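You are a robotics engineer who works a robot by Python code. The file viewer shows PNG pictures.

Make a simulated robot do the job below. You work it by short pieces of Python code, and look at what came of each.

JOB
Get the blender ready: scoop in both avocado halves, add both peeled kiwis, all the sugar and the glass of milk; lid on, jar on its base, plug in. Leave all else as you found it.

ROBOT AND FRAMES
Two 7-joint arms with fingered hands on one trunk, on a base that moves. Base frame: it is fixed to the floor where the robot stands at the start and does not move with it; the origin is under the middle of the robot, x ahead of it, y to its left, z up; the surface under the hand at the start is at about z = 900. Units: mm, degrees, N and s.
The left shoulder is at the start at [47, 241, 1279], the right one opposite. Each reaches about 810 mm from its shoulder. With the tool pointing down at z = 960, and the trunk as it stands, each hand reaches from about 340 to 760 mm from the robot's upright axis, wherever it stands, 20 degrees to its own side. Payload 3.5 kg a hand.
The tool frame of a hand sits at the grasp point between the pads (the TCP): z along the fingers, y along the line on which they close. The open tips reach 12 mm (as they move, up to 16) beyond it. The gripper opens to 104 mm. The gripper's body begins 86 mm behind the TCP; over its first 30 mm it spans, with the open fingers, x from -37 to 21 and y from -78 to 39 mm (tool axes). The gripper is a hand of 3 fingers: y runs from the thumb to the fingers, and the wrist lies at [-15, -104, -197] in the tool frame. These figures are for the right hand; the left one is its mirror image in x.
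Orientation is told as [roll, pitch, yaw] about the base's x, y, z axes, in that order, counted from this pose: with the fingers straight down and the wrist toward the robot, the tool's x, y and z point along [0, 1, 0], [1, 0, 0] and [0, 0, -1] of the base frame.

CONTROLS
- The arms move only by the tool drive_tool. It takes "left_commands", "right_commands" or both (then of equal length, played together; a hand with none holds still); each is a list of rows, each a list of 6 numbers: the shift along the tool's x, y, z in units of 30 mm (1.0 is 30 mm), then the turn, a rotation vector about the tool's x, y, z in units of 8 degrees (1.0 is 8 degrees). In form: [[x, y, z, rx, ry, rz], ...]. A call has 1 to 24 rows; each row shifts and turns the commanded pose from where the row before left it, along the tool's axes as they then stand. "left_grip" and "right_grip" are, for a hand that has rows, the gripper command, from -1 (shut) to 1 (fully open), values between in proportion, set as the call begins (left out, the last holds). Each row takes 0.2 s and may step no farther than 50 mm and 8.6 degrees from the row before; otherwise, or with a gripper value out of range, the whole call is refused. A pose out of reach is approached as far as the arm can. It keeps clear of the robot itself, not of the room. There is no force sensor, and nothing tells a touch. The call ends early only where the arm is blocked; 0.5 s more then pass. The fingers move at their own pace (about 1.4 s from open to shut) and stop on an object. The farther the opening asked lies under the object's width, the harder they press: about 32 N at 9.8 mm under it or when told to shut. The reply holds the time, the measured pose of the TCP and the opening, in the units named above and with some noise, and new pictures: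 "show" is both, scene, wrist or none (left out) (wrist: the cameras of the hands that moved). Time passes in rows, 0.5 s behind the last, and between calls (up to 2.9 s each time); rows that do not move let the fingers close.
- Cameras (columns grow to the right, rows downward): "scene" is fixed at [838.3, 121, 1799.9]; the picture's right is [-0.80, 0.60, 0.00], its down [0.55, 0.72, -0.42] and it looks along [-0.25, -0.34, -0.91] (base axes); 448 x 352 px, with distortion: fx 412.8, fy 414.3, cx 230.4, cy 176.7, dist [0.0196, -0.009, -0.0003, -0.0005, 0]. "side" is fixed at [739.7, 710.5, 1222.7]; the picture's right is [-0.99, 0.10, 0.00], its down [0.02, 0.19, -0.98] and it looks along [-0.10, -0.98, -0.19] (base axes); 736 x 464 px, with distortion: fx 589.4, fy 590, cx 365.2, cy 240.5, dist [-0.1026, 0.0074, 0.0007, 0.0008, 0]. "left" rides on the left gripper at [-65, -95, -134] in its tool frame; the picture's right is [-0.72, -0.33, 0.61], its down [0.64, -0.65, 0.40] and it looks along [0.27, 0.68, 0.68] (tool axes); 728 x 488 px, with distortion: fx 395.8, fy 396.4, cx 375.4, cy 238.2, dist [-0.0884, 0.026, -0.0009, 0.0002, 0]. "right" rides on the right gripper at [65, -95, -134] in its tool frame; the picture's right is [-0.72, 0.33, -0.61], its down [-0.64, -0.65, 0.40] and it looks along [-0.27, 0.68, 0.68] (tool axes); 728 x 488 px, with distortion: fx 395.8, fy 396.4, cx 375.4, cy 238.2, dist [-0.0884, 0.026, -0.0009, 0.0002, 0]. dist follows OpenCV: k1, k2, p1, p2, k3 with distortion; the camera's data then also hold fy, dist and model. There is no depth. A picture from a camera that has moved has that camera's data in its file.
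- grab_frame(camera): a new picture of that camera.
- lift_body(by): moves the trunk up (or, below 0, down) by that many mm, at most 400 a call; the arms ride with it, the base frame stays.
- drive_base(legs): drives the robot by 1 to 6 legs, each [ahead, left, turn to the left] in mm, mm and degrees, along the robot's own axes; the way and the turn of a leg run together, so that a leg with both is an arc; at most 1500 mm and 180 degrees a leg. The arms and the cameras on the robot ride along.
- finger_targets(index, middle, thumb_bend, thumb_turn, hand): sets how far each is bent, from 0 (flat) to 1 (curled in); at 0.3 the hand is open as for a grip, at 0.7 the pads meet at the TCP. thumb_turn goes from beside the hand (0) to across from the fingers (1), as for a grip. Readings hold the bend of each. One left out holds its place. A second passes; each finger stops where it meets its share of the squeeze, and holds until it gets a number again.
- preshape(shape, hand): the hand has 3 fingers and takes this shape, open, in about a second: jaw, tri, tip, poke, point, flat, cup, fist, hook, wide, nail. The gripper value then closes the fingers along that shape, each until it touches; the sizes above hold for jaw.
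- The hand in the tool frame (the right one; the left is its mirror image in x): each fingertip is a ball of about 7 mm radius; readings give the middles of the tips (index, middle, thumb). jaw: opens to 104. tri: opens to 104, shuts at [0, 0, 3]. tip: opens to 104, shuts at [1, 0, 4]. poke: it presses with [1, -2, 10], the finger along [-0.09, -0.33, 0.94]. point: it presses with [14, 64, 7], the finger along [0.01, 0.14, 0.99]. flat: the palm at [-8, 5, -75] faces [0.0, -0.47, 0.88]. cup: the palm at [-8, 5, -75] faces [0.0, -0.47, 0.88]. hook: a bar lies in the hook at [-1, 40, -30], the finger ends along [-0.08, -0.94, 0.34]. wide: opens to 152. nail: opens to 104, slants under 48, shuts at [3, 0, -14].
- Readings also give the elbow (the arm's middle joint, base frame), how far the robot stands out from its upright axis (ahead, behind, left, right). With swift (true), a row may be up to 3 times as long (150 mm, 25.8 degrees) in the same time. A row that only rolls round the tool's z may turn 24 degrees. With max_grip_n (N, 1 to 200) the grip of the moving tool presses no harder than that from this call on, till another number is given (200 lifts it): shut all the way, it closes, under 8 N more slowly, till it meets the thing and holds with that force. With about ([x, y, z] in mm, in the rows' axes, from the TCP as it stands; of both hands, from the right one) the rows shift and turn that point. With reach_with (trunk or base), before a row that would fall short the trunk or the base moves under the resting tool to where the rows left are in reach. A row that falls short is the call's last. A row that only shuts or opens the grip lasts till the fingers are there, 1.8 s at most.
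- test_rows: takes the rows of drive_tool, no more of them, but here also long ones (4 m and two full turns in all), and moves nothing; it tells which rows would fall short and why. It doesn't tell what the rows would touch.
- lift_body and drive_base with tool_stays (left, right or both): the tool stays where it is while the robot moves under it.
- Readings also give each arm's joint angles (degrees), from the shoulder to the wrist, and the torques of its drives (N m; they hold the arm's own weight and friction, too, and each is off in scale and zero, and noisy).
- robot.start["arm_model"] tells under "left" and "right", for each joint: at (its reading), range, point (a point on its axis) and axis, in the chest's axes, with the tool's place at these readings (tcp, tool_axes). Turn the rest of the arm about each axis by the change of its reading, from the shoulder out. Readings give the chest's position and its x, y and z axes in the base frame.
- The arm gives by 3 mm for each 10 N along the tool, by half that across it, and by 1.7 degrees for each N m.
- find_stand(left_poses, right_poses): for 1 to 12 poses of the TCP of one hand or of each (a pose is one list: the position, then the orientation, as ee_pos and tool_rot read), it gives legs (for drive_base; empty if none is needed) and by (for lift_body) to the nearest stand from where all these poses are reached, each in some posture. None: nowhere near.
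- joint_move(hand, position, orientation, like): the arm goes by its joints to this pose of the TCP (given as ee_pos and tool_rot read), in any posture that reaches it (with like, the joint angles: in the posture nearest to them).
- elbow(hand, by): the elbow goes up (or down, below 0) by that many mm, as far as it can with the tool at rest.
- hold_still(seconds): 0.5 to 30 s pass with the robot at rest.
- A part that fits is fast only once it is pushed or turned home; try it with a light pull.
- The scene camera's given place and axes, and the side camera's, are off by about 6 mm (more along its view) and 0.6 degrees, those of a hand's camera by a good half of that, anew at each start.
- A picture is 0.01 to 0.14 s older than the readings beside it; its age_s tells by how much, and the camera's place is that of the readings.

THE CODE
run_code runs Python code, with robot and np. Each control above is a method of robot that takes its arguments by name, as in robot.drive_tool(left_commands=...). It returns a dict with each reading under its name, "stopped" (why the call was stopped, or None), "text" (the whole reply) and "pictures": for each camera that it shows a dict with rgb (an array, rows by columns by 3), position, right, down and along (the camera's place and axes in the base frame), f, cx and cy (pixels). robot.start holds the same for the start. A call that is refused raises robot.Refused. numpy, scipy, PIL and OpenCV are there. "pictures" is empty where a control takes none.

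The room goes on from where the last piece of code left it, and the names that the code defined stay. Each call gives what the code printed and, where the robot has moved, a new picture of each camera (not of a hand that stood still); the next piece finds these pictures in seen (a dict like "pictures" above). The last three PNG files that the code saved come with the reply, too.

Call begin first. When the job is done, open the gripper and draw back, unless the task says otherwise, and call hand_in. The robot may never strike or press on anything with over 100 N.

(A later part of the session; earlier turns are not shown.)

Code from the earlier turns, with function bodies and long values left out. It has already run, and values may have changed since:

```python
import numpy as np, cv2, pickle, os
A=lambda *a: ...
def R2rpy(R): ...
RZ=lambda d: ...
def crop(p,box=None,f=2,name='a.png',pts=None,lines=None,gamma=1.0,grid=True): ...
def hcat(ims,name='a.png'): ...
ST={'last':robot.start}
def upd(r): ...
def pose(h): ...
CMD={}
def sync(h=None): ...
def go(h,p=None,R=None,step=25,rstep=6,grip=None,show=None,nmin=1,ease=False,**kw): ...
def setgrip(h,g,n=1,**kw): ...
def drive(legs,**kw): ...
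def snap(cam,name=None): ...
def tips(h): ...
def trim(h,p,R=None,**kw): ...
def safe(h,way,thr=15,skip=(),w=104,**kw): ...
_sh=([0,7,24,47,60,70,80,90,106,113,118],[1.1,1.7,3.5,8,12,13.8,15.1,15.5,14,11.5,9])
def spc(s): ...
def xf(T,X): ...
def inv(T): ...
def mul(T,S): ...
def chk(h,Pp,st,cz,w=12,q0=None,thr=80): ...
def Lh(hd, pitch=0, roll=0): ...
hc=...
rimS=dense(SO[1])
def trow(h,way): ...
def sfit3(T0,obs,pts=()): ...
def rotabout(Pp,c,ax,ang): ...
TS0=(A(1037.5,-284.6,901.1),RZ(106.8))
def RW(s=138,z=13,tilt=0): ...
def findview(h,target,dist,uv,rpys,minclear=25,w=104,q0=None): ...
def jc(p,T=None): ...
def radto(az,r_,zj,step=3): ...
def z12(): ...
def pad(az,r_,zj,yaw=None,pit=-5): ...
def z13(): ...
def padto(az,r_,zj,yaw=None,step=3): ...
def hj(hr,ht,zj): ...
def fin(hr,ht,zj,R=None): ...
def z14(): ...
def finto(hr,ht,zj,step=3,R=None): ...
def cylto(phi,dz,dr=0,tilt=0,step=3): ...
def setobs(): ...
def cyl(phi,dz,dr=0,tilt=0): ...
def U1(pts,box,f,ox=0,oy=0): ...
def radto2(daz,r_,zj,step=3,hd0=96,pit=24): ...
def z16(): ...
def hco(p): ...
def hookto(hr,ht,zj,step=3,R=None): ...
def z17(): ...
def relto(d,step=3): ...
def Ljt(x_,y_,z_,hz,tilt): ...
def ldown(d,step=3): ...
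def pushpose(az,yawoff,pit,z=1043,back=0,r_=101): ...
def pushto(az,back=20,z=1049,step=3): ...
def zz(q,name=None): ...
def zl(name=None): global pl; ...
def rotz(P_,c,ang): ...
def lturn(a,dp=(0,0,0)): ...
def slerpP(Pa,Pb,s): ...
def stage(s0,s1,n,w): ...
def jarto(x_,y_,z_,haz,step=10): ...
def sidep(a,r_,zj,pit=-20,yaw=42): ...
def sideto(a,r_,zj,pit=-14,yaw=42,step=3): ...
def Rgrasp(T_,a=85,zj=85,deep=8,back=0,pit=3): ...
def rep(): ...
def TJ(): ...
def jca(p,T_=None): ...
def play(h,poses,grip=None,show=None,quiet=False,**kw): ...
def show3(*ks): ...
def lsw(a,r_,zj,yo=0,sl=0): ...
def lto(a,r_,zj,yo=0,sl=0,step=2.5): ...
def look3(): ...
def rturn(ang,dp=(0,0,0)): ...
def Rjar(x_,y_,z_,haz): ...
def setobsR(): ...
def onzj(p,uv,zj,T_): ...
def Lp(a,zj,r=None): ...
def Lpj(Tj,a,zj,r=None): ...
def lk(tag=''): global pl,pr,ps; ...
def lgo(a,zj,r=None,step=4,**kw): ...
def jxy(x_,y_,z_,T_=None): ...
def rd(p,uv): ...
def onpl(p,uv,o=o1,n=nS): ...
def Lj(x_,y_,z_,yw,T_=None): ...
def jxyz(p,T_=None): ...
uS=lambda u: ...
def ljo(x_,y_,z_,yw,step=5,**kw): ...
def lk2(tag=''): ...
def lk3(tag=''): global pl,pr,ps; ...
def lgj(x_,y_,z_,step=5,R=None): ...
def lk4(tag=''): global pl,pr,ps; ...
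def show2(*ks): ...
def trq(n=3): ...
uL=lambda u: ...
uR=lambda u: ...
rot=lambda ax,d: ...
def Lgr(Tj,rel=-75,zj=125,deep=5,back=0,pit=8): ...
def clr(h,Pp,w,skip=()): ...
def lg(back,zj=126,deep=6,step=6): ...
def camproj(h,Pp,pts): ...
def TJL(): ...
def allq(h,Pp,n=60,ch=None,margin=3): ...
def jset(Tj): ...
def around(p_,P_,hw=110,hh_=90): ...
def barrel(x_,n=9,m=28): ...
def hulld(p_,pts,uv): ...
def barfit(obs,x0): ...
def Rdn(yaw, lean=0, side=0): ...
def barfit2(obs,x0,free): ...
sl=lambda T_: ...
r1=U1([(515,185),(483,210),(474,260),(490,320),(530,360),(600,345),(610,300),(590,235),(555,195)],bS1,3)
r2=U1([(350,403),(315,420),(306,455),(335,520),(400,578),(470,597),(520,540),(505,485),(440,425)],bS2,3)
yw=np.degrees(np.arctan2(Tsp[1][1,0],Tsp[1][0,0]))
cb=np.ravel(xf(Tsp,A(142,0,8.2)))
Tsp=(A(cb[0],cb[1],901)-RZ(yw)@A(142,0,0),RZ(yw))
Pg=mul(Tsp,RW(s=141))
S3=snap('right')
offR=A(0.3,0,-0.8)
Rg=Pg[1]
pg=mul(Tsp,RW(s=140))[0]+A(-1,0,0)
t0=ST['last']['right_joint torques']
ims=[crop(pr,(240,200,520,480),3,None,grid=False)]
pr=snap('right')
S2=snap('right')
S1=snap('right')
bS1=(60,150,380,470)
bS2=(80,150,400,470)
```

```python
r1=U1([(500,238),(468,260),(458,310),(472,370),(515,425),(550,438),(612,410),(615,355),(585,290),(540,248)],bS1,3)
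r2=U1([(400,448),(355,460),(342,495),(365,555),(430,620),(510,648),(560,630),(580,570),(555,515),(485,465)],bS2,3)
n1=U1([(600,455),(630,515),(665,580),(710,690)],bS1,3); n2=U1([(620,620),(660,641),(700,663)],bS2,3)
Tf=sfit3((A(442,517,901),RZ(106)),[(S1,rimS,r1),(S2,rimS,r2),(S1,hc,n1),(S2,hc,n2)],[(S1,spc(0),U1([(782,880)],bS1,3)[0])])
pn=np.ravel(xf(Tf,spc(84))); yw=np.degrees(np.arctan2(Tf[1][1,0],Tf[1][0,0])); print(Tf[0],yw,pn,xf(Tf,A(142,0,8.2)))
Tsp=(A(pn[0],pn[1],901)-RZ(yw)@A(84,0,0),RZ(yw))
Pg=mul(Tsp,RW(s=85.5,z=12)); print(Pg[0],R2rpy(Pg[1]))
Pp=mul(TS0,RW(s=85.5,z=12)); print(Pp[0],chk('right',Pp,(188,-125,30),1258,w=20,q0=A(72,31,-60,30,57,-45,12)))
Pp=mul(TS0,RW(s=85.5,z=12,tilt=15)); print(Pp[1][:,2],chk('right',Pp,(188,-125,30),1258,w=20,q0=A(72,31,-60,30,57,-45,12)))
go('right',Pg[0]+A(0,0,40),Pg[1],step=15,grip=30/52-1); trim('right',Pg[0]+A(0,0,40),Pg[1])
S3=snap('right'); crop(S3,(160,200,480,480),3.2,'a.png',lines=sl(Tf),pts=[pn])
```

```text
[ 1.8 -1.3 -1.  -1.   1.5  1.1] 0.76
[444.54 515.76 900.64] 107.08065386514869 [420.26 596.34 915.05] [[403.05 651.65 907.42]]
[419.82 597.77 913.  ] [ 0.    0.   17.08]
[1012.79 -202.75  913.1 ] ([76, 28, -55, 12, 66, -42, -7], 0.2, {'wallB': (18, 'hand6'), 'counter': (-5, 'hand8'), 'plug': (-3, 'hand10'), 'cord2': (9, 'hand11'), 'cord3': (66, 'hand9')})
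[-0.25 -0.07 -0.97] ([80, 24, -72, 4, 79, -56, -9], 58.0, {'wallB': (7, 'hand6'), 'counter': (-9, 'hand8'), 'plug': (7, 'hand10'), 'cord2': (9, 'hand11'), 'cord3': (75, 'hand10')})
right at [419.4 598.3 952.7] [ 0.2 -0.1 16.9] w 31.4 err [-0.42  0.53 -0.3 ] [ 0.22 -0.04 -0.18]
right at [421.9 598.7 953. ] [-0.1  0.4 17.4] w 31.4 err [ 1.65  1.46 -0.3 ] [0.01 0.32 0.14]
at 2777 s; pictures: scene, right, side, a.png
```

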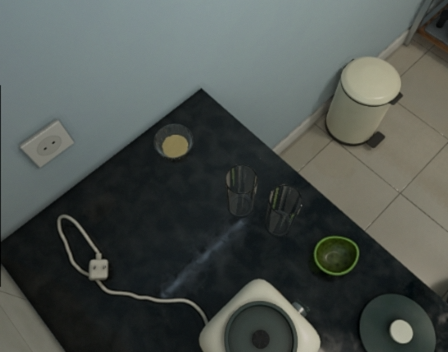

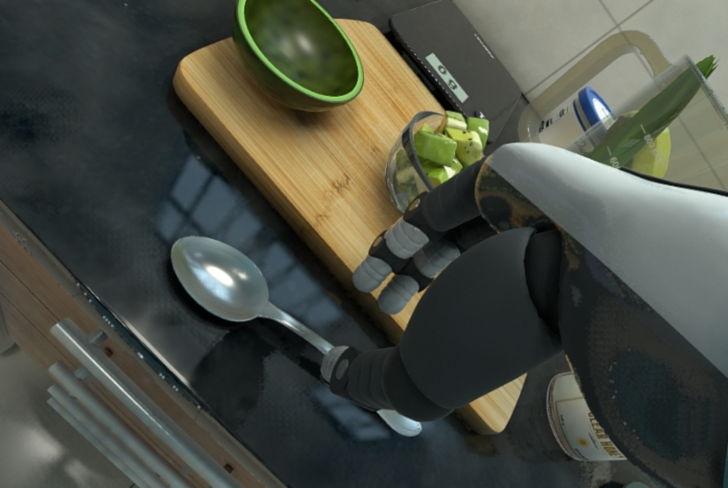

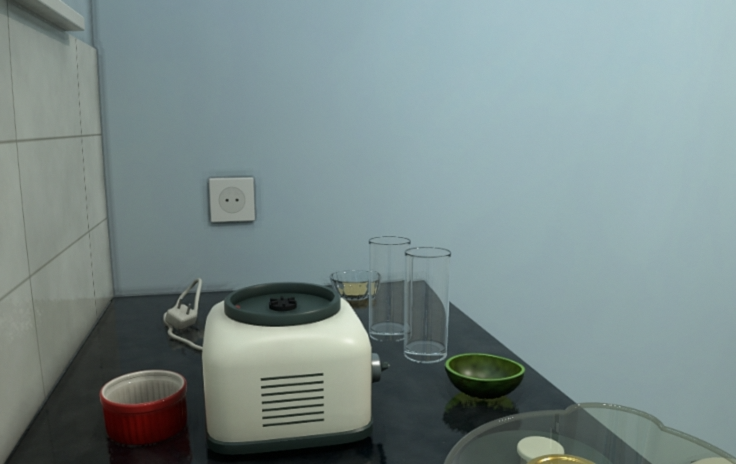

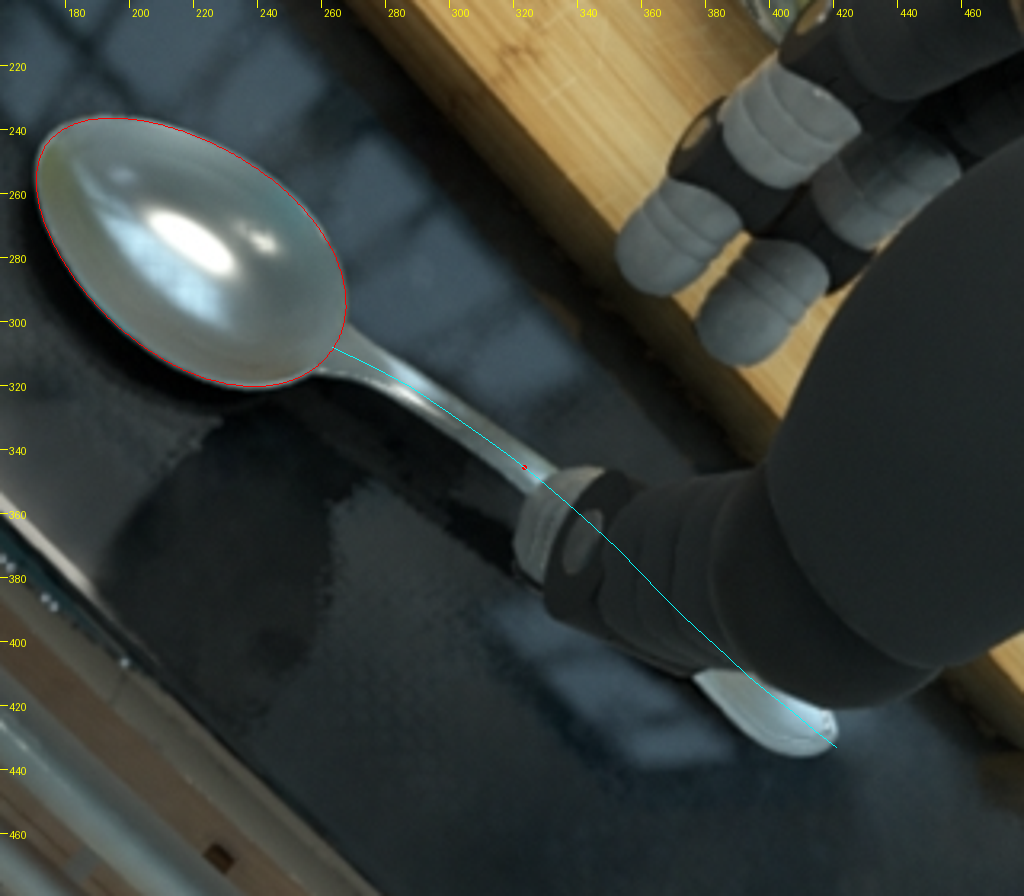

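```python
offR=A(0.3,0.8,-0.3); Rg=Pg[1]; pg=Pg[0]
go('right',pg+A(0,0,10)-offR,Rg,step=8); print(ST['last']['right_joint torques'])
for z_ in (916,913.5):
    go('right',A(pg[0],pg[1],z_)-offR,Rg,step=4); print(z_,ST['last']['right_joint torques'],tips('right').round(1).tolist())
pr=snap('right'); ims=[crop(pr,(180,200,500,480),2,None,grid=False)]
setgrip('right',-1,n=6,max_grip_n=6); rep()
pr=snap('right'); ims.append(crop(pr,(180,200,500,480),2,None,grid=False))
go('right',CMD['right'][0]+A(0,0,20),Rg,step=5); upd(robot.hold_still(seconds=1)); rep()
pr=snap('right'); ims.append(crop(pr,(180,200,500,480),2,None,grid=False,lines=sl(mul(pose('right'),inv(RW(s=85.5,z=12.5))))))
hcat(ims,'a.png')
```

```text
right at [418.9 598.6 921.9] [ 0.3  0.  17.5] w 31.4 err [-0.62  1.63 -1.4 ] [0.29 0.09 0.42]
[12.49, 0.39, 4.97, 0.71, -0.59, 0.17, 0.04]
right at [419.6 597.5 916.4] [ 0.2  0.  17. ] w 31.4 err [0.08 0.53 0.1 ] [ 0.19  0.06 -0.08]
916 [12.07, -0.37, 4.59, 0.8, -0.64, -0.02, 0.11] [[438.8, 609.8, 912.2], [443.7, 593.5, 911.6], [399.2, 591.2, 913.4]]
right at [419.6 598.3 913.7] [ 0.2  0.  17. ] w 31.4 err [ 0.08  1.33 -0.1 ] [ 0.19  0.06 -0.08]
913.5 [12.34, -0.17, 5.05, 0.46, -0.6, 0.1, 0.09] [[438.8, 610.6, 909.5], [443.7, 594.3, 908.9], [399.2, 592.0, 910.7]]
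right at [419.5 598.3 913.7] [ 0.2  0.  17. ] w 0.2 err [-0.02  1.33 -0.1 ] [ 0.19  0.06 -0.08]
R 0.2 [[6.9, 3.8, 3.5], [-11.3, 1.9, 2.4], [0.5, -7.9, 1.9]] [12.6, 0.32, 4.75, 1.17, -0.51, 0.12, 0.01] | L 101.4 [[-5.6, 59.1, 2.1], [10.8, 59.0, 4.0], [0.1, -60.3, 2.5]] [9.75, 0.65, 6.14, 0.16]
right at [418.8 597.5 932.7] [ 0.2  0.  17. ] w 0.2 err [-0.72  0.53 -1.1 ] [ 0.19  0.06 -0.08]
R 0.2 [[5.0, 3.3, 4.4], [-11.0, 2.4, 2.7], [0.5, -7.9, 1.9]] [12.75, -0.27, 4.9, 0.91, -0.54, 0.1, 0.03] | L 101.4 [[-5.6, 59.1, 2.1], [10.8, 59.0, 4.0], [0.1, -60.3, 2.5]] [9.61, 0.62, 6.06, 0.05]
at 2784 s; pictures: scene, right, side, a.png
```

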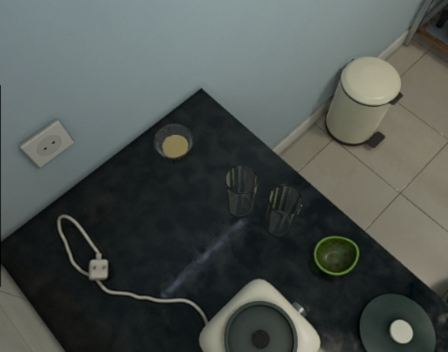

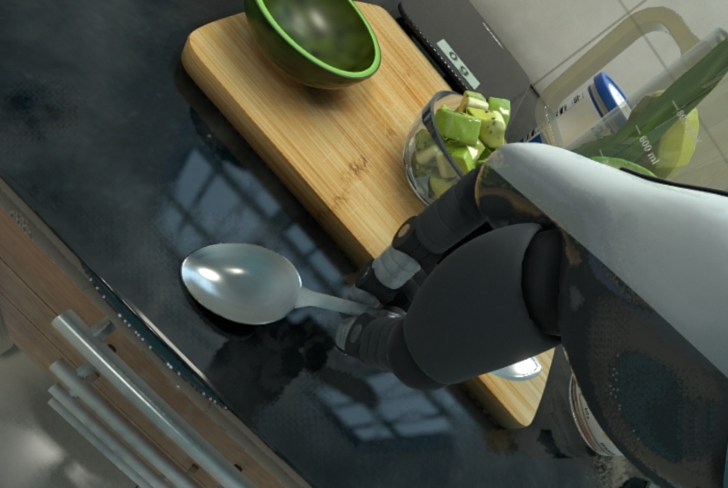

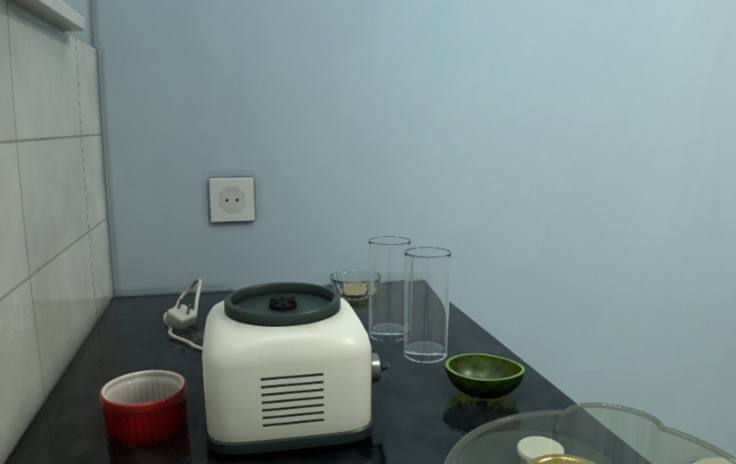

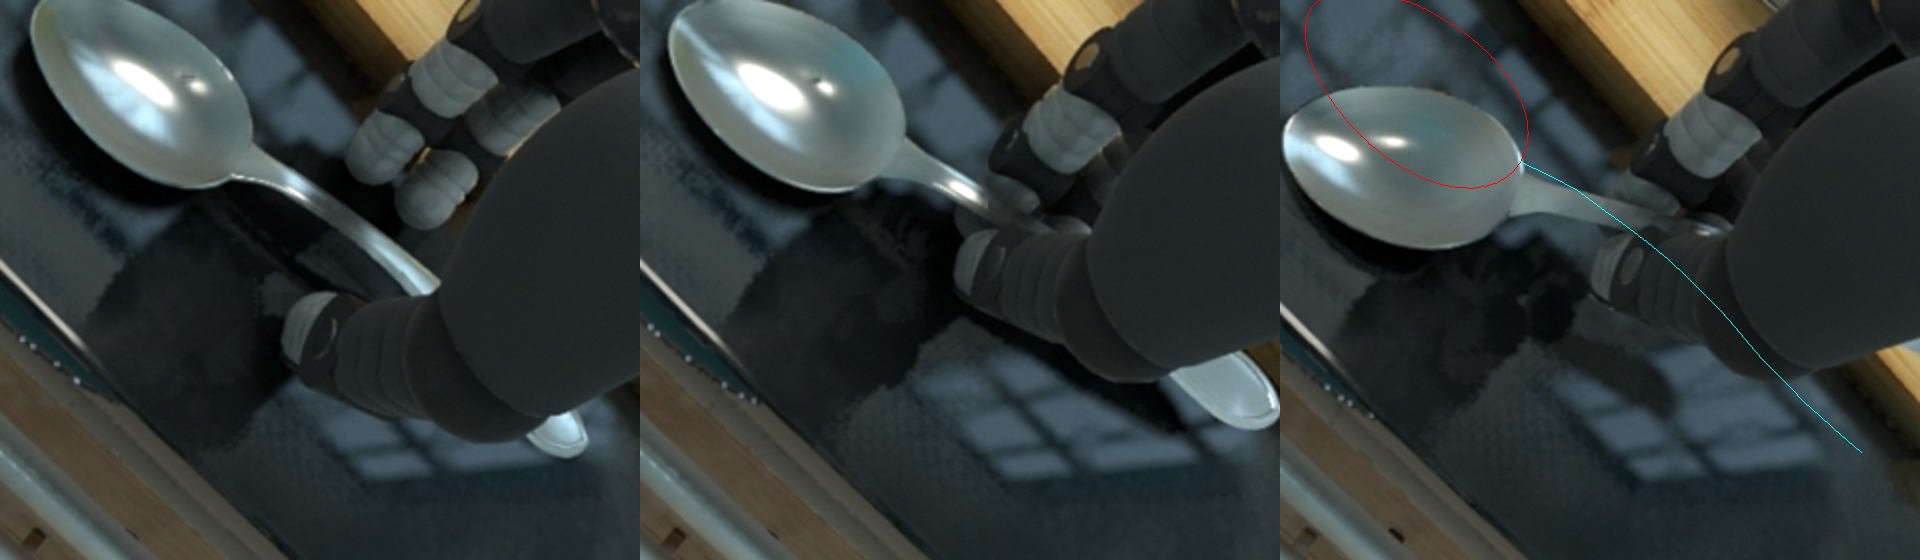

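```python
go('right',A(pg[0],pg[1],913.5)-offR,Rg,step=4)
setgrip('right',30/52-1,n=4); rep()
go('right',A(pg[0],pg[1],953)-offR,Rg,step=8); S3=snap('right')
go('right',A(413,590,1020),Rdn(45,-10),step=15); S1=snap('right')
bS3=(160,200,480,480)
crop(S3,bS3,3.2,'a.png',lines=sl(Tf),grid=False); crop(S1,bS1,3,'b.png',lines=sl(Tf),grid=False)
```

```text
right at [421.8 598.3 912.6] [ 0.2  0.  17. ] w 0.2 err [ 2.28  1.33 -1.2 ] [ 0.19  0.06 -0.08]
right at [421.8 598.2 912.8] [ 0.2  0.  17. ] w 29.2 err [ 2.28  1.23 -1.  ] [ 0.19  0.06 -0.08]
R 29.2 [[5.9, 22.2, 3.7], [-10.4, 22.0, 3.2], [-0.3, -23.1, 3.1]] [12.53, -0.32, 4.6, 0.62, -0.59, 0.05, 0.08] | L 101.4 [[-5.6, 59.1, 2.1], [10.8, 59.0, 4.0], [0.1, -60.3, 2.5]] [9.73, 1.05, 6.07, -0.17]
right at [422.2 598.8 953. ] [ 0.2  0.  17. ] w 30.4 err [ 2.68  1.83 -0.3 ] [ 0.19  0.06 -0.08]
right at [ 414.3  591.  1018.3] [ 0.   9.8 45.3] w 30.4 err [ 1.3  1.  -1.7] [ 0.14 -0.14  0.3 ]
at 2791 s; pictures: scene, right, side, a.png, b.png
```

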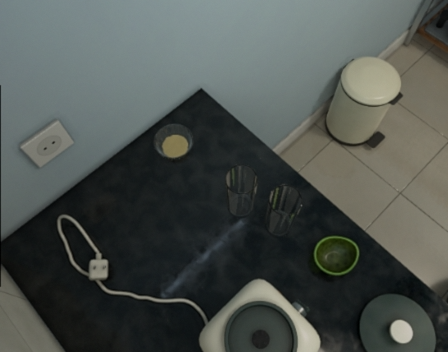

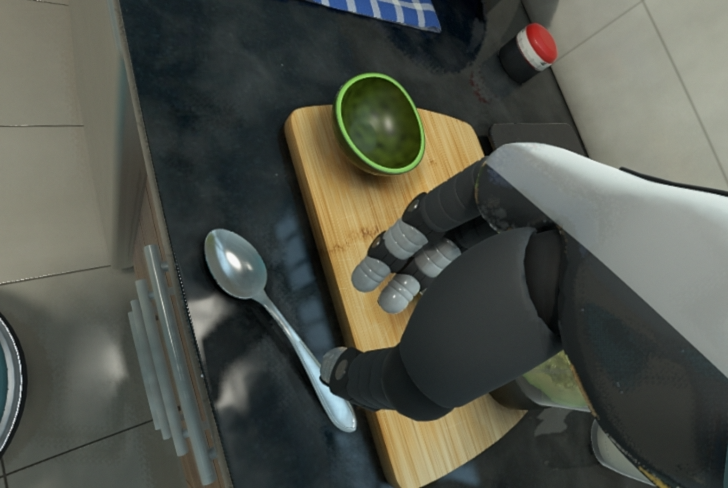

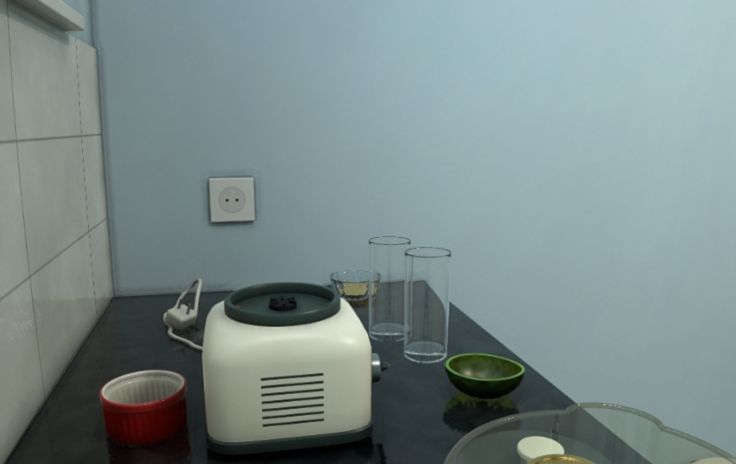

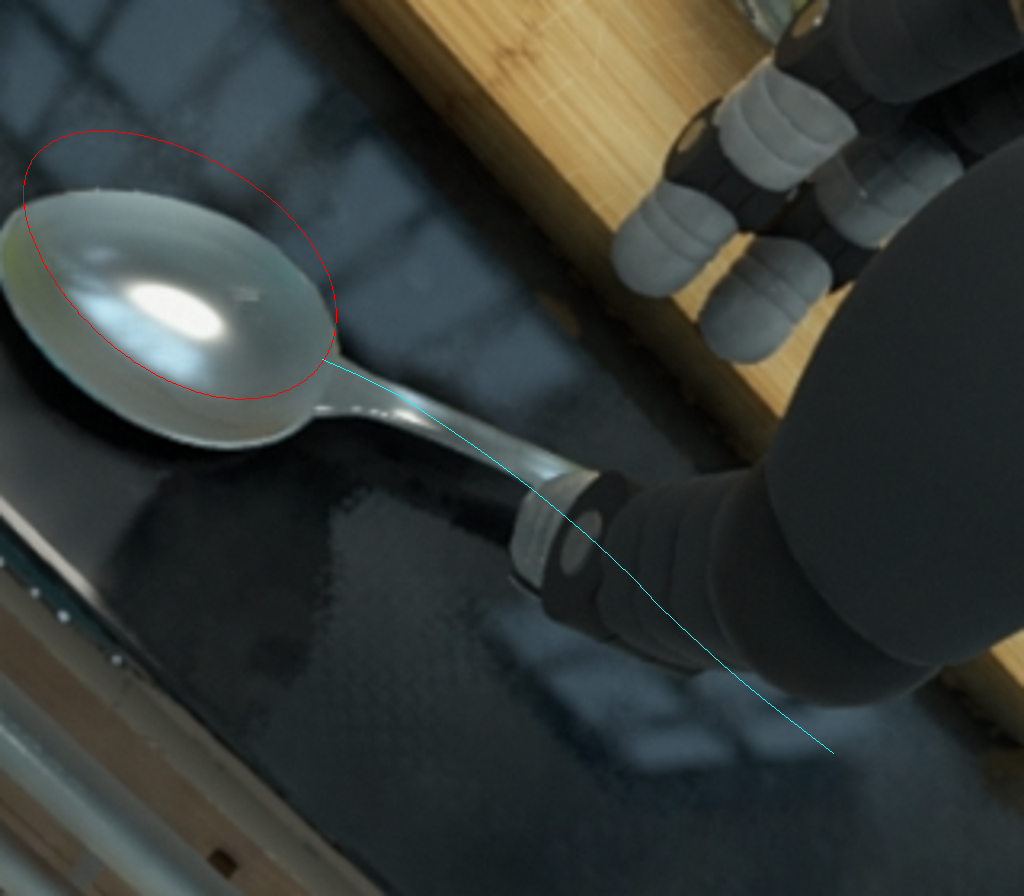

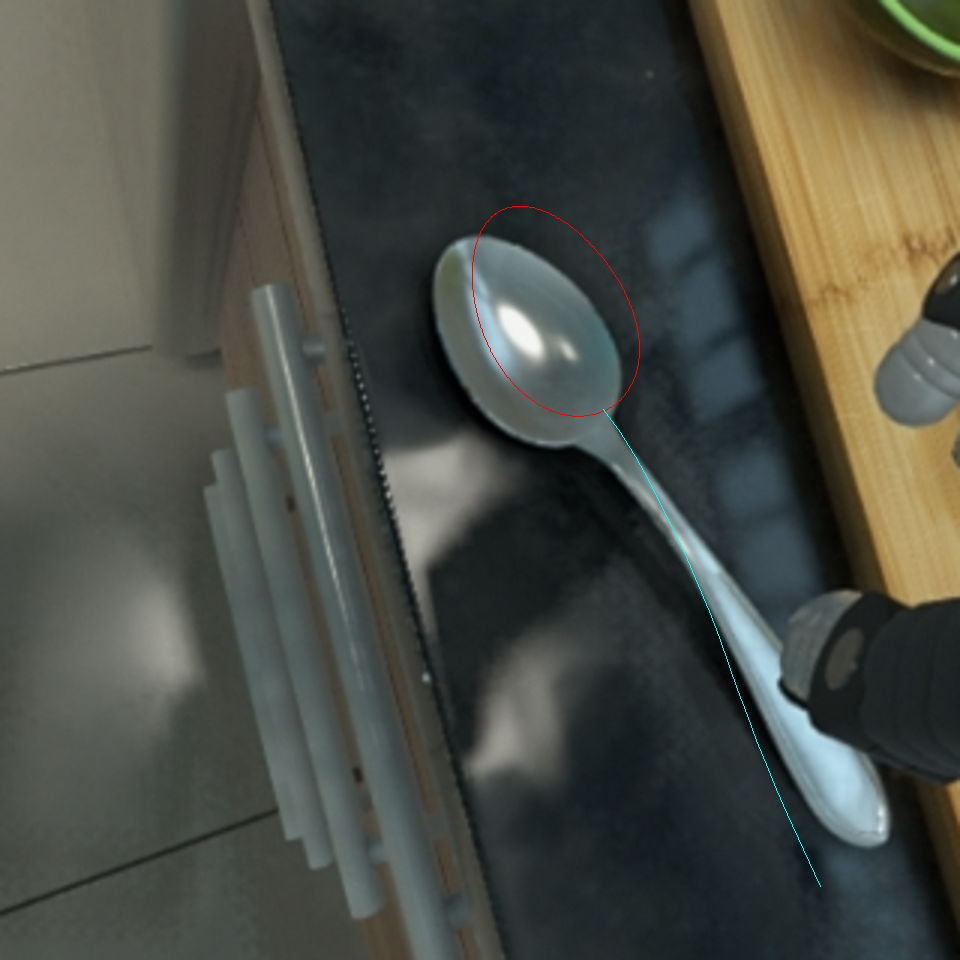

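```python
r3=U1([(100,190),(30,203),(3,240),(25,320),(110,410),(220,447),(290,432),(335,330),(290,260),(200,205)],bS3,3.2); n3=U1([(370,395),(450,425),(560,470)],bS3,3.2)
r1=U1([(475,238),(443,258),(433,305),(452,370),(495,425),(550,447),(615,405),(618,360),(580,295),(520,250)],bS1,3); n1=U1([(620,465),(670,525),(720,590),(775,680)],bS1,3)
Tf=sfit3((A(456,520,901),RZ(115)),[(S1,rimS,r1),(S3,rimS,r3),(S1,hc,n1),(S3,hc,n3)],[(S1,spc(0),U1([(872,845)],bS1,3)[0])])
pn=np.ravel(xf(Tf,spc(99))); yw=np.degrees(np.arctan2(Tf[1][1,0],Tf[1][0,0])); print(Tf[0],yw,pn,xf(Tf,A(142,0,8.2)))
Tsp=(A(pn[0],pn[1],901)-RZ(yw)@A(99,0,0),RZ(yw))
Pg=mul(Tsp,RW(s=101,z=15.5)); print(Pg[0],R2rpy(Pg[1])); Rg=Pg[1]; pg=Pg[0]
offR=A(1.0,1.0,-0.6)
go('right',pg+A(0,0,30)-offR,Rg,step=15,grip=24/52-1)
go('right',pg+A(0,0,6)-offR,Rg,step=6)
go('right',pg-offR,Rg,step=4); print(ST['last']['right_joint torques'],tips('right').round(1).tolist())
pr=snap('right'); ims=[crop(pr,(180,180,500,480),2,None,grid=False)]
setgrip('right',-1,n=6,max_grip_n=6); rep()
pr=snap('right'); ims.append(crop(pr,(180,180,500,480),2,None,grid=False))
go('right',CMD['right'][0]+A(0,0,20),Rg,step=5); upd(robot.hold_still(seconds=1)); rep()
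pr=snap('right'); ims.append(crop(pr,(180,180,500,480),2,None,grid=False,lines=sl(mul(pose('right'),inv(RW(s=101,z=15.5))))))
hcat(ims,'a.png')
```

```text
[ 3.5 -1.5 -1.  -0.   4.4  2.8] 1.59
[461.14 519.78 898.05] 117.73707327564507 [416.22 607.38 916.02] [[395.72 645.41 911.05]]
[415.29 609.15 916.5 ] [ 0.    0.   27.74]
right at [414.4 609.9 946.9] [ 0.2  0.  28. ] w 25.4 err [ 0.11  1.75 -0.2 ] [0.18 0.09 0.26]
right at [414.7 610.7 922.8] [ 0.1  0.1 28. ] w 25.4 err [ 0.41  2.55 -0.3 ] [0.04 0.14 0.26]
right at [414.8 609.9 917.5] [ 0.1  0.1 28.1] w 25.4 err [0.51 1.75 0.4 ] [0.04 0.14 0.36]
[12.51, -0.45, 4.67, 0.77, -0.49, 0.2, 0.09] [[428.8, 624.0, 913.9], [437.9, 610.0, 913.6], [397.1, 600.5, 914.3]]
right at [414.8 609.8 917.4] [ 0.1  0.1 28. ] w 0.8 err [0.51 1.65 0.3 ] [0.04 0.14 0.26]
R 0.8 [[7.1, 3.2, 4.3], [-10.7, 5.9, 4.0], [0.0, -7.2, 1.1]] [12.74, 0.07, 4.93, 1.09, -0.46, 0.16, 0.06] | L 101.4 [[-5.6, 59.1, 2.1], [10.8, 59.0, 4.0], [0.1, -60.3, 2.5]] [9.66, 0.45, 6.25, -0.17]
right at [413.8 609.9 935.9] [ 0.1  0.1 28. ] w 0.1 err [-0.49  1.75 -1.2 ] [0.04 0.14 0.26]
R 0.1 [[7.1, 3.2, 4.3], [-10.6, 5.2, 2.7], [0.0, -7.2, 1.1]] [12.66, -0.08, 4.79, 1.03, -0.41, 0.23, 0.04] | L 101.4 [[-5.6, 59.1, 2.1], [10.8, 59.0, 4.0], [0.1, -60.3, 2.5]] [9.77, 1.08, 6.23, 0.18]
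at 2800 s; pictures: scene, right, side, a.png
```

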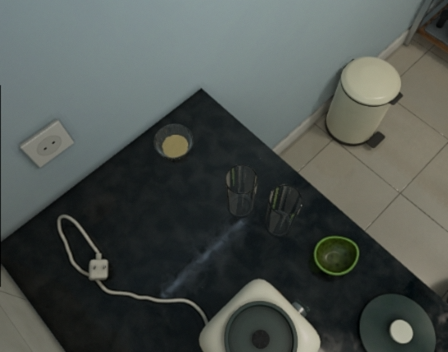

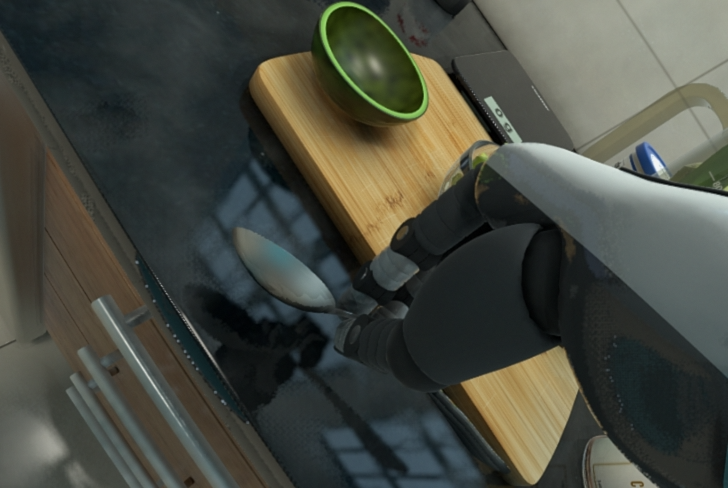

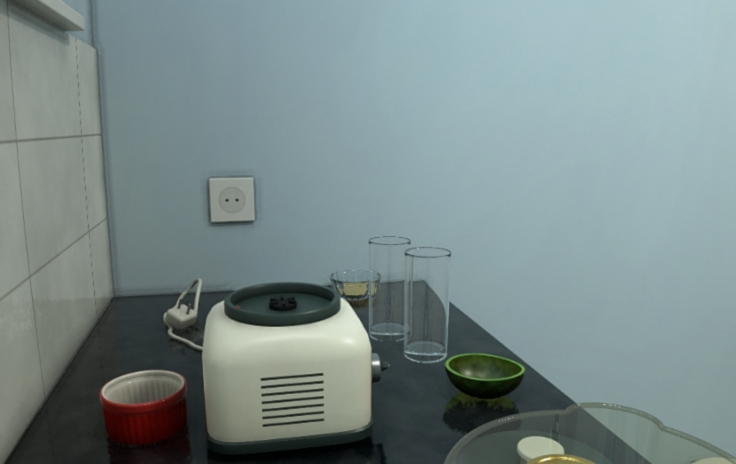

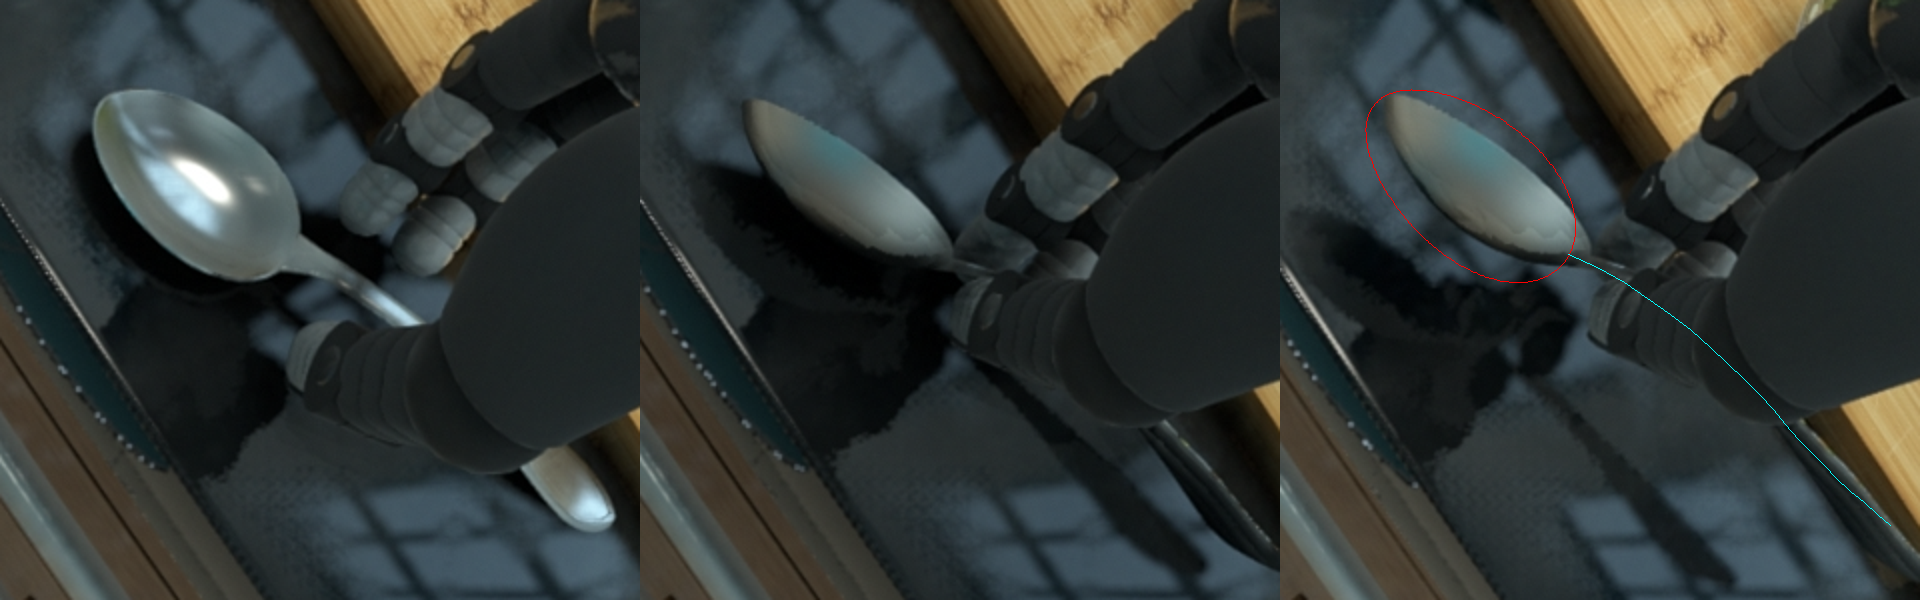

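```python
go('right',A(440,610,1000),Rg,step=8); rep()
vl=findview('left',A(425,640,995),[280,330],(500,230),[R2rpy(Lh(hd,pt)) for hd in (-100,-115,-130) for pt in (0,15,30)],w=104,minclear=20)
```

```text
right at [ 441.2  610.3 1001.3] [ 0.1  0.2 27.7] w 0.1 err [1.2 0.3 1.3] [-0.    0.22 -0.04]
R 0.1 [[7.1, 3.2, 4.3], [-10.6, 5.2, 2.7], [0.0, -7.2, 1.1]] [13.28, -0.13, 5.47, -0.07, -0.47, 0.25, 0.03] | L 101.4 [[-5.6, 59.1, 2.1], [10.8, 59.0, 4.0], [0.1, -60.3, 2.5]] [9.58, 0.92, 6.06, -0.06]
0 [360. 801. 977.] [-75.   0. -10.] 330 [38, 61, -63, 98, -19, 30, 152] 47 -64 -14
1 [382. 761. 994.] [-60.   0. -10.] 280 [88, 58, -117, 108, 21, 10, 121] 30 -61 -26
2 [ 360.  801. 1016.] [-60.   0. -10.] 330 [104, 63, -134, 112, 30, 16, 114] 69 -61 -26
3 [414. 768. 994.] [-60.   0. -25.] 280 [102, 40, -139, 85, 29, 39, 121] 23 -76 -26
4 [ 404.  812. 1016.] [-60.   0. -25.] 330 [108, 45, -143, 86, 25, 44, 123] 50 -76 -26
5 [448. 767. 994.] [-60.   0. -40.] 280 [96, 22, -144, 52, 28, 68, 127] 23 -91 -26
6 [ 449.  812. 1016.] [-60.   0. -40.] 330 [97, 26, -143, 49, 24, 73, 129] 45 -91 -26
at 2802 s; pictures: scene, right, side
```

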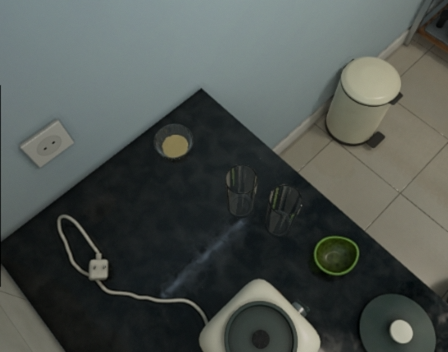

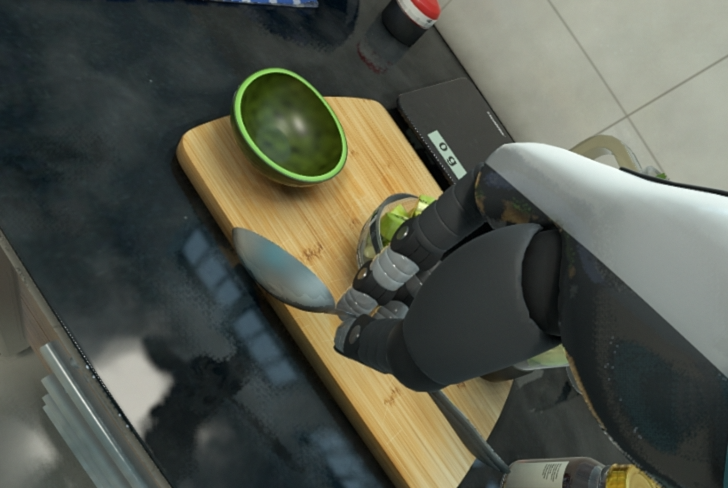

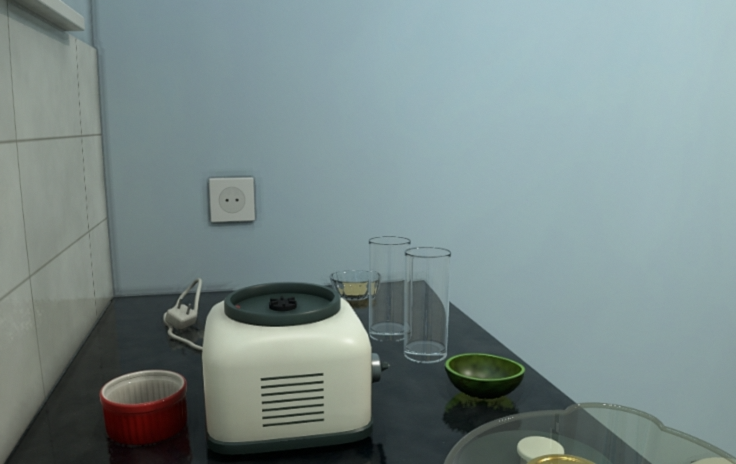

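```python
Pl=vl[2][0]
w=[(A(420,860,1120),Lh(-70,30)),(Pl[0]+A(0,0,10),Pl[1])]
tx=trow('left',w); print(tx)
if 'every row' in tx: safe('left',w)
pl=snap('left'); pr=snap('right')
bA=around(pl,(430,625,1000),110,110); bB=(200,190,540,488); print(bA)
crop(pl,bA,4.4,'a.png',gamma=0.7); crop(pr,bB,3,'b.png',gamma=0.7)
```

```text
every row is in reach
left fingertips at the last pose, as now bent (base frame): [[416.0, 786.0, 1031.0], [417.0, 793.0, 1015.0], [300.0, 810.0, 1025.0]]
left at [ 358.7  802.  1025. ] [-60.1  -0.2 -10. ] w 101.4 err [-1.02  1.32 -0.76] [-0.13 -0.18 -0.  ]
(391, 117, 611, 337)
at 2806 s; pictures: scene, left, side, a.png, b.png
```

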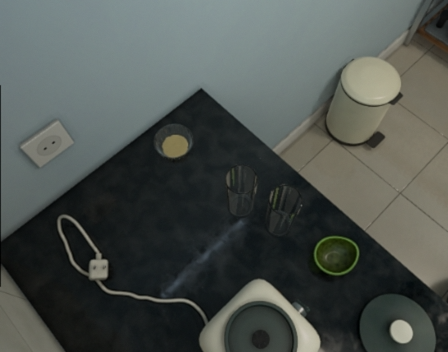

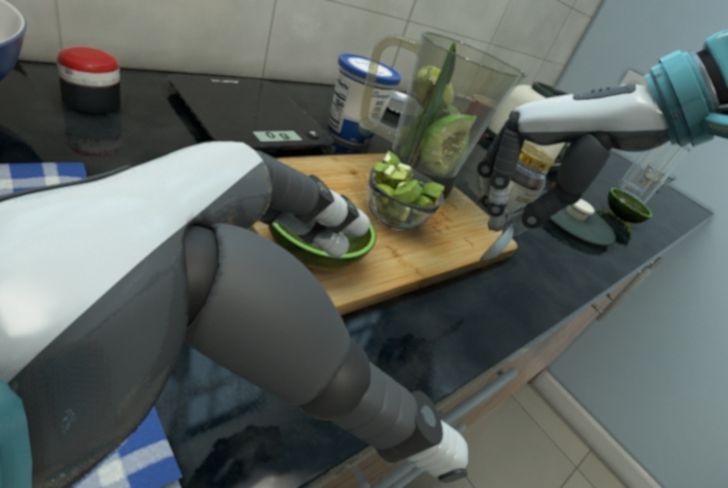

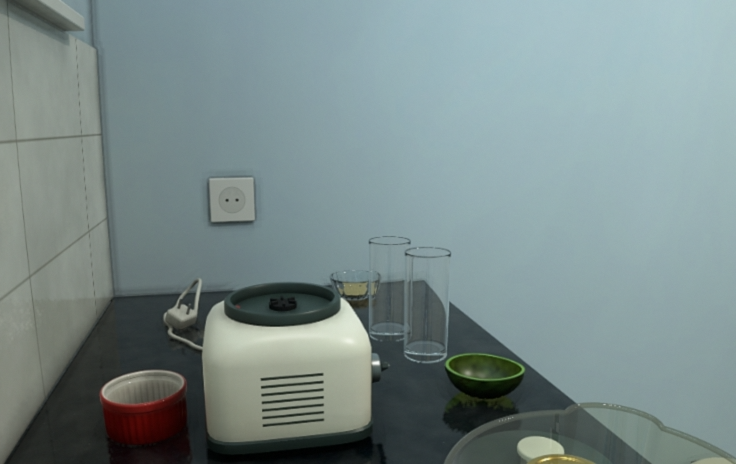

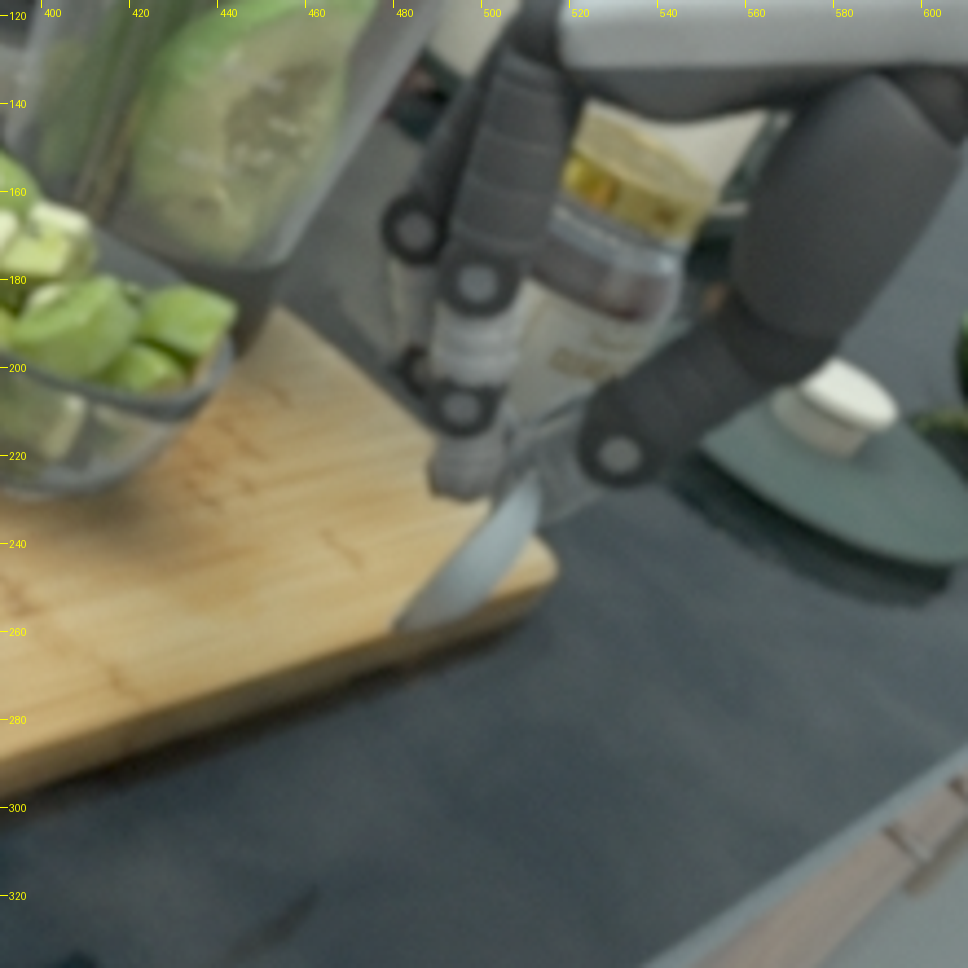

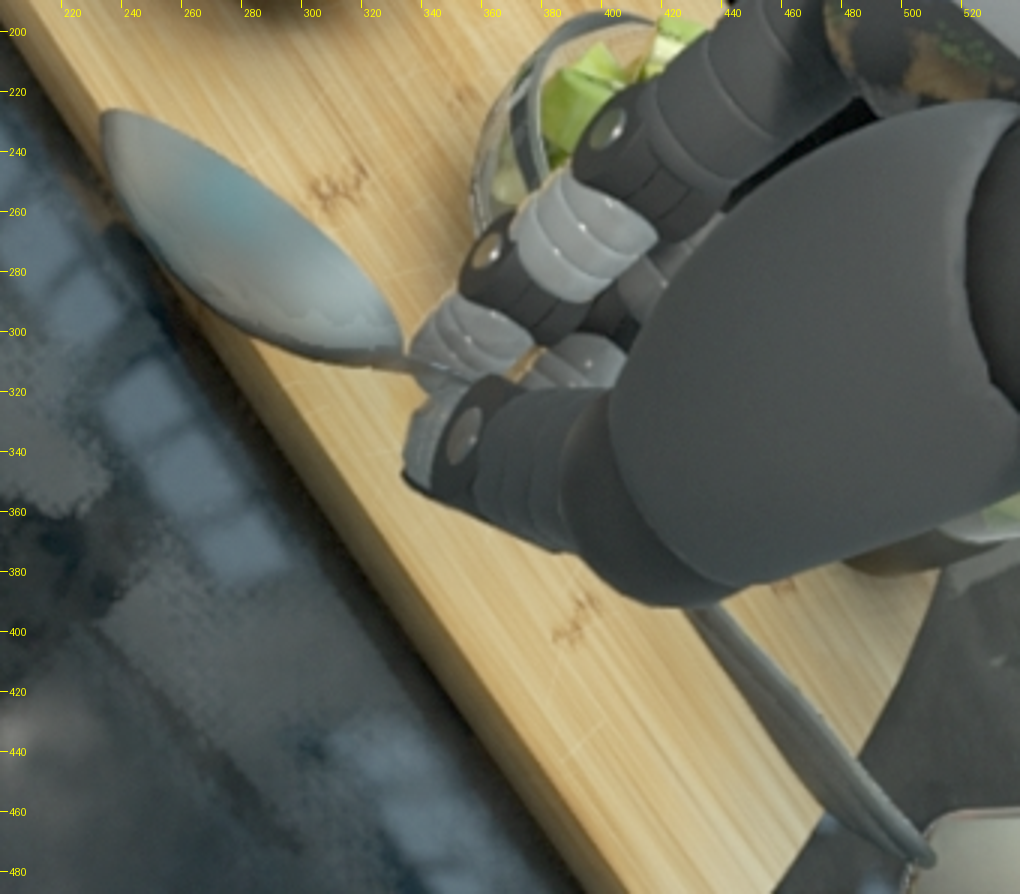

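```python
Pn=pose('right')
T0_=mul(mul(Pn,inv(RW(s=101,z=15.5))),(A(0,0,0),np.eye(3)))
cN=np.ravel(xf(T0_,spc(99))); T0_=rotabout(T0_,cN,T0_[1][:,0],77); print(T0_[1][:,2],Pn[1][:,1])
ra=U1([(530,478),(480,535),(430,590),(397,627)],bA,4.4); rb=U1([(105,112),(150,115),(230,165),(330,240),(390,300),(405,350)],bB,3)
hb=U1([(440,375),(710,620),(790,720),(870,810)],bB,3)
Tf=sfit3(T0_,[(pl,rimS,ra),(pr,rimS,rb),(pr,hc,hb)],[(pr,spc(0),U1([(930,865)],bB,3)[0]),(pr,A(168.3,0,7.7),U1([(103,120)],bB,3)[0])])
SinR=mul(inv(Pn),Tf); print(SinR[0],SinR[1]); print('roll',np.degrees(np.arccos(Tf[1][2,2])))
hcat([crop(pl,bA,3,None,gamma=0.7,lines=sl(Tf),grid=False),crop(pr,bB,2.2,None,gamma=0.7,lines=sl(Tf),grid=False)],'a.png')
```

```text
[0.86 0.45 0.22] [ 0.89  0.46 -0.  ]
[-1.9 -1.7  3.  -2.3  2.2 -3. ] 1.23
[-100.96  -20.01   -0.7 ] [[ 1.    0.03 -0.05]
 [ 0.05 -0.17  0.98]
 [ 0.02 -0.98 -0.17]]
roll 80.08491571926058
at 2806 s; pictures: a.png
```

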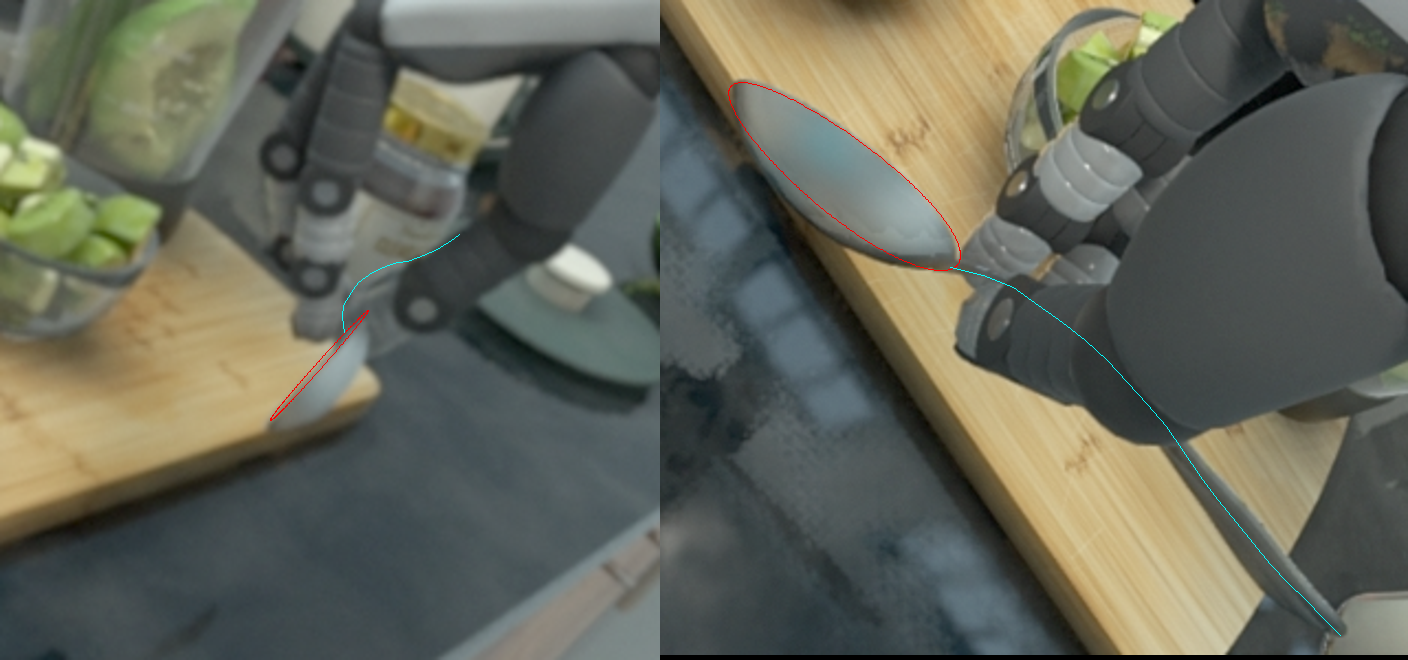

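```python
w=[(A(420,860,1120),Lh(-70,30)),(A(440,850,1230),Lh(-45,25))]
safe('left',w)
safe('right',[(A(470,520,1190),Rdn(10,10))],w=10,step=15); rep()
Rs=Rdn(5,28); ps_=A(1013,-166,921)
for stx in [(188,-125,30),(180,-60,30),(183,-90,35)]:
    print(stx,chk('right',(ps_,Rs),stx,1258,w=20,q0=A(72,31,-60,30,57,-45,12),thr=60))
drive([[-20,-400,0]]); sync('left'); sync('right'); rep()
```

```text
left at [ 436.6  849.7 1229.3] [-65.2  -0.1  45.1] w 101.4 err [-3.4 -0.3 -0.7] [-0.07 -0.21  0.1 ]
right at [ 471.6  522.2 1190.8] [ 0.1 -9.9 10.2] w 0.1 err [1.6 2.2 0.8] [0.08 0.12 0.22]
R 0.1 [[7.1, 3.2, 4.3], [-10.6, 5.2, 2.7], [0.5, -8.6, 2.0]] [11.86, -1.32, 4.73, -1.66, -0.75, 0.24, 0.07] | L 101.4 [[-5.6, 59.1, 2.1], [10.8, 59.0, 4.0], [0.1, -60.3, 2.5]] [8.92, -0.27, 5.81, -0.48]
(188, -125, 30) ([55, 41, -57, 60, -1, -39, 76], 0.0, {'wallB': (39, 'hand6'), 'wallR': (37, 'fore0.0'), 'counter': (2, 'hand11'), 'plug': (-7, 'hand9'), 'cord1': (56, 'hand9'), 'cord2': (11, 'hand10')})
(180, -60, 30) ([51, 48, -53, 61, 3, -33, 72], 0.0, {'wallB': (39, 'hand6'), 'counter': (2, 'hand11'), 'plug': (-7, 'hand9'), 'cord1': (56, 'hand9'), 'cord2': (11, 'hand10')})
(183, -90, 35) ([47, 54, -53, 68, 1, -38, 80], 0.0, {'wallB': (39, 'hand6'), 'wallR': (40, 'fore0.0'), 'counter': (2, 'hand11'), 'plug': (-7, 'hand9'), 'cord1': (56, 'hand9'), 'cord2': (11, 'hand10')})
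base [-39.7, 220.2, 5.3]
R 0.1 [[7.1, 3.2, 4.3], [-10.6, 5.2, 2.7], [0.5, -8.6, 2.0]] [11.95, -1.32, 4.76, -1.56, -0.71, 0.17, 0.06] | L 101.4 [[-5.6, 59.1, 2.1], [10.8, 59.0, 4.0], [0.1, -60.3, 2.5]] [8.83, 0.21, 5.85, -0.31]
at 2814 s; pictures: scene, right, left, side
```

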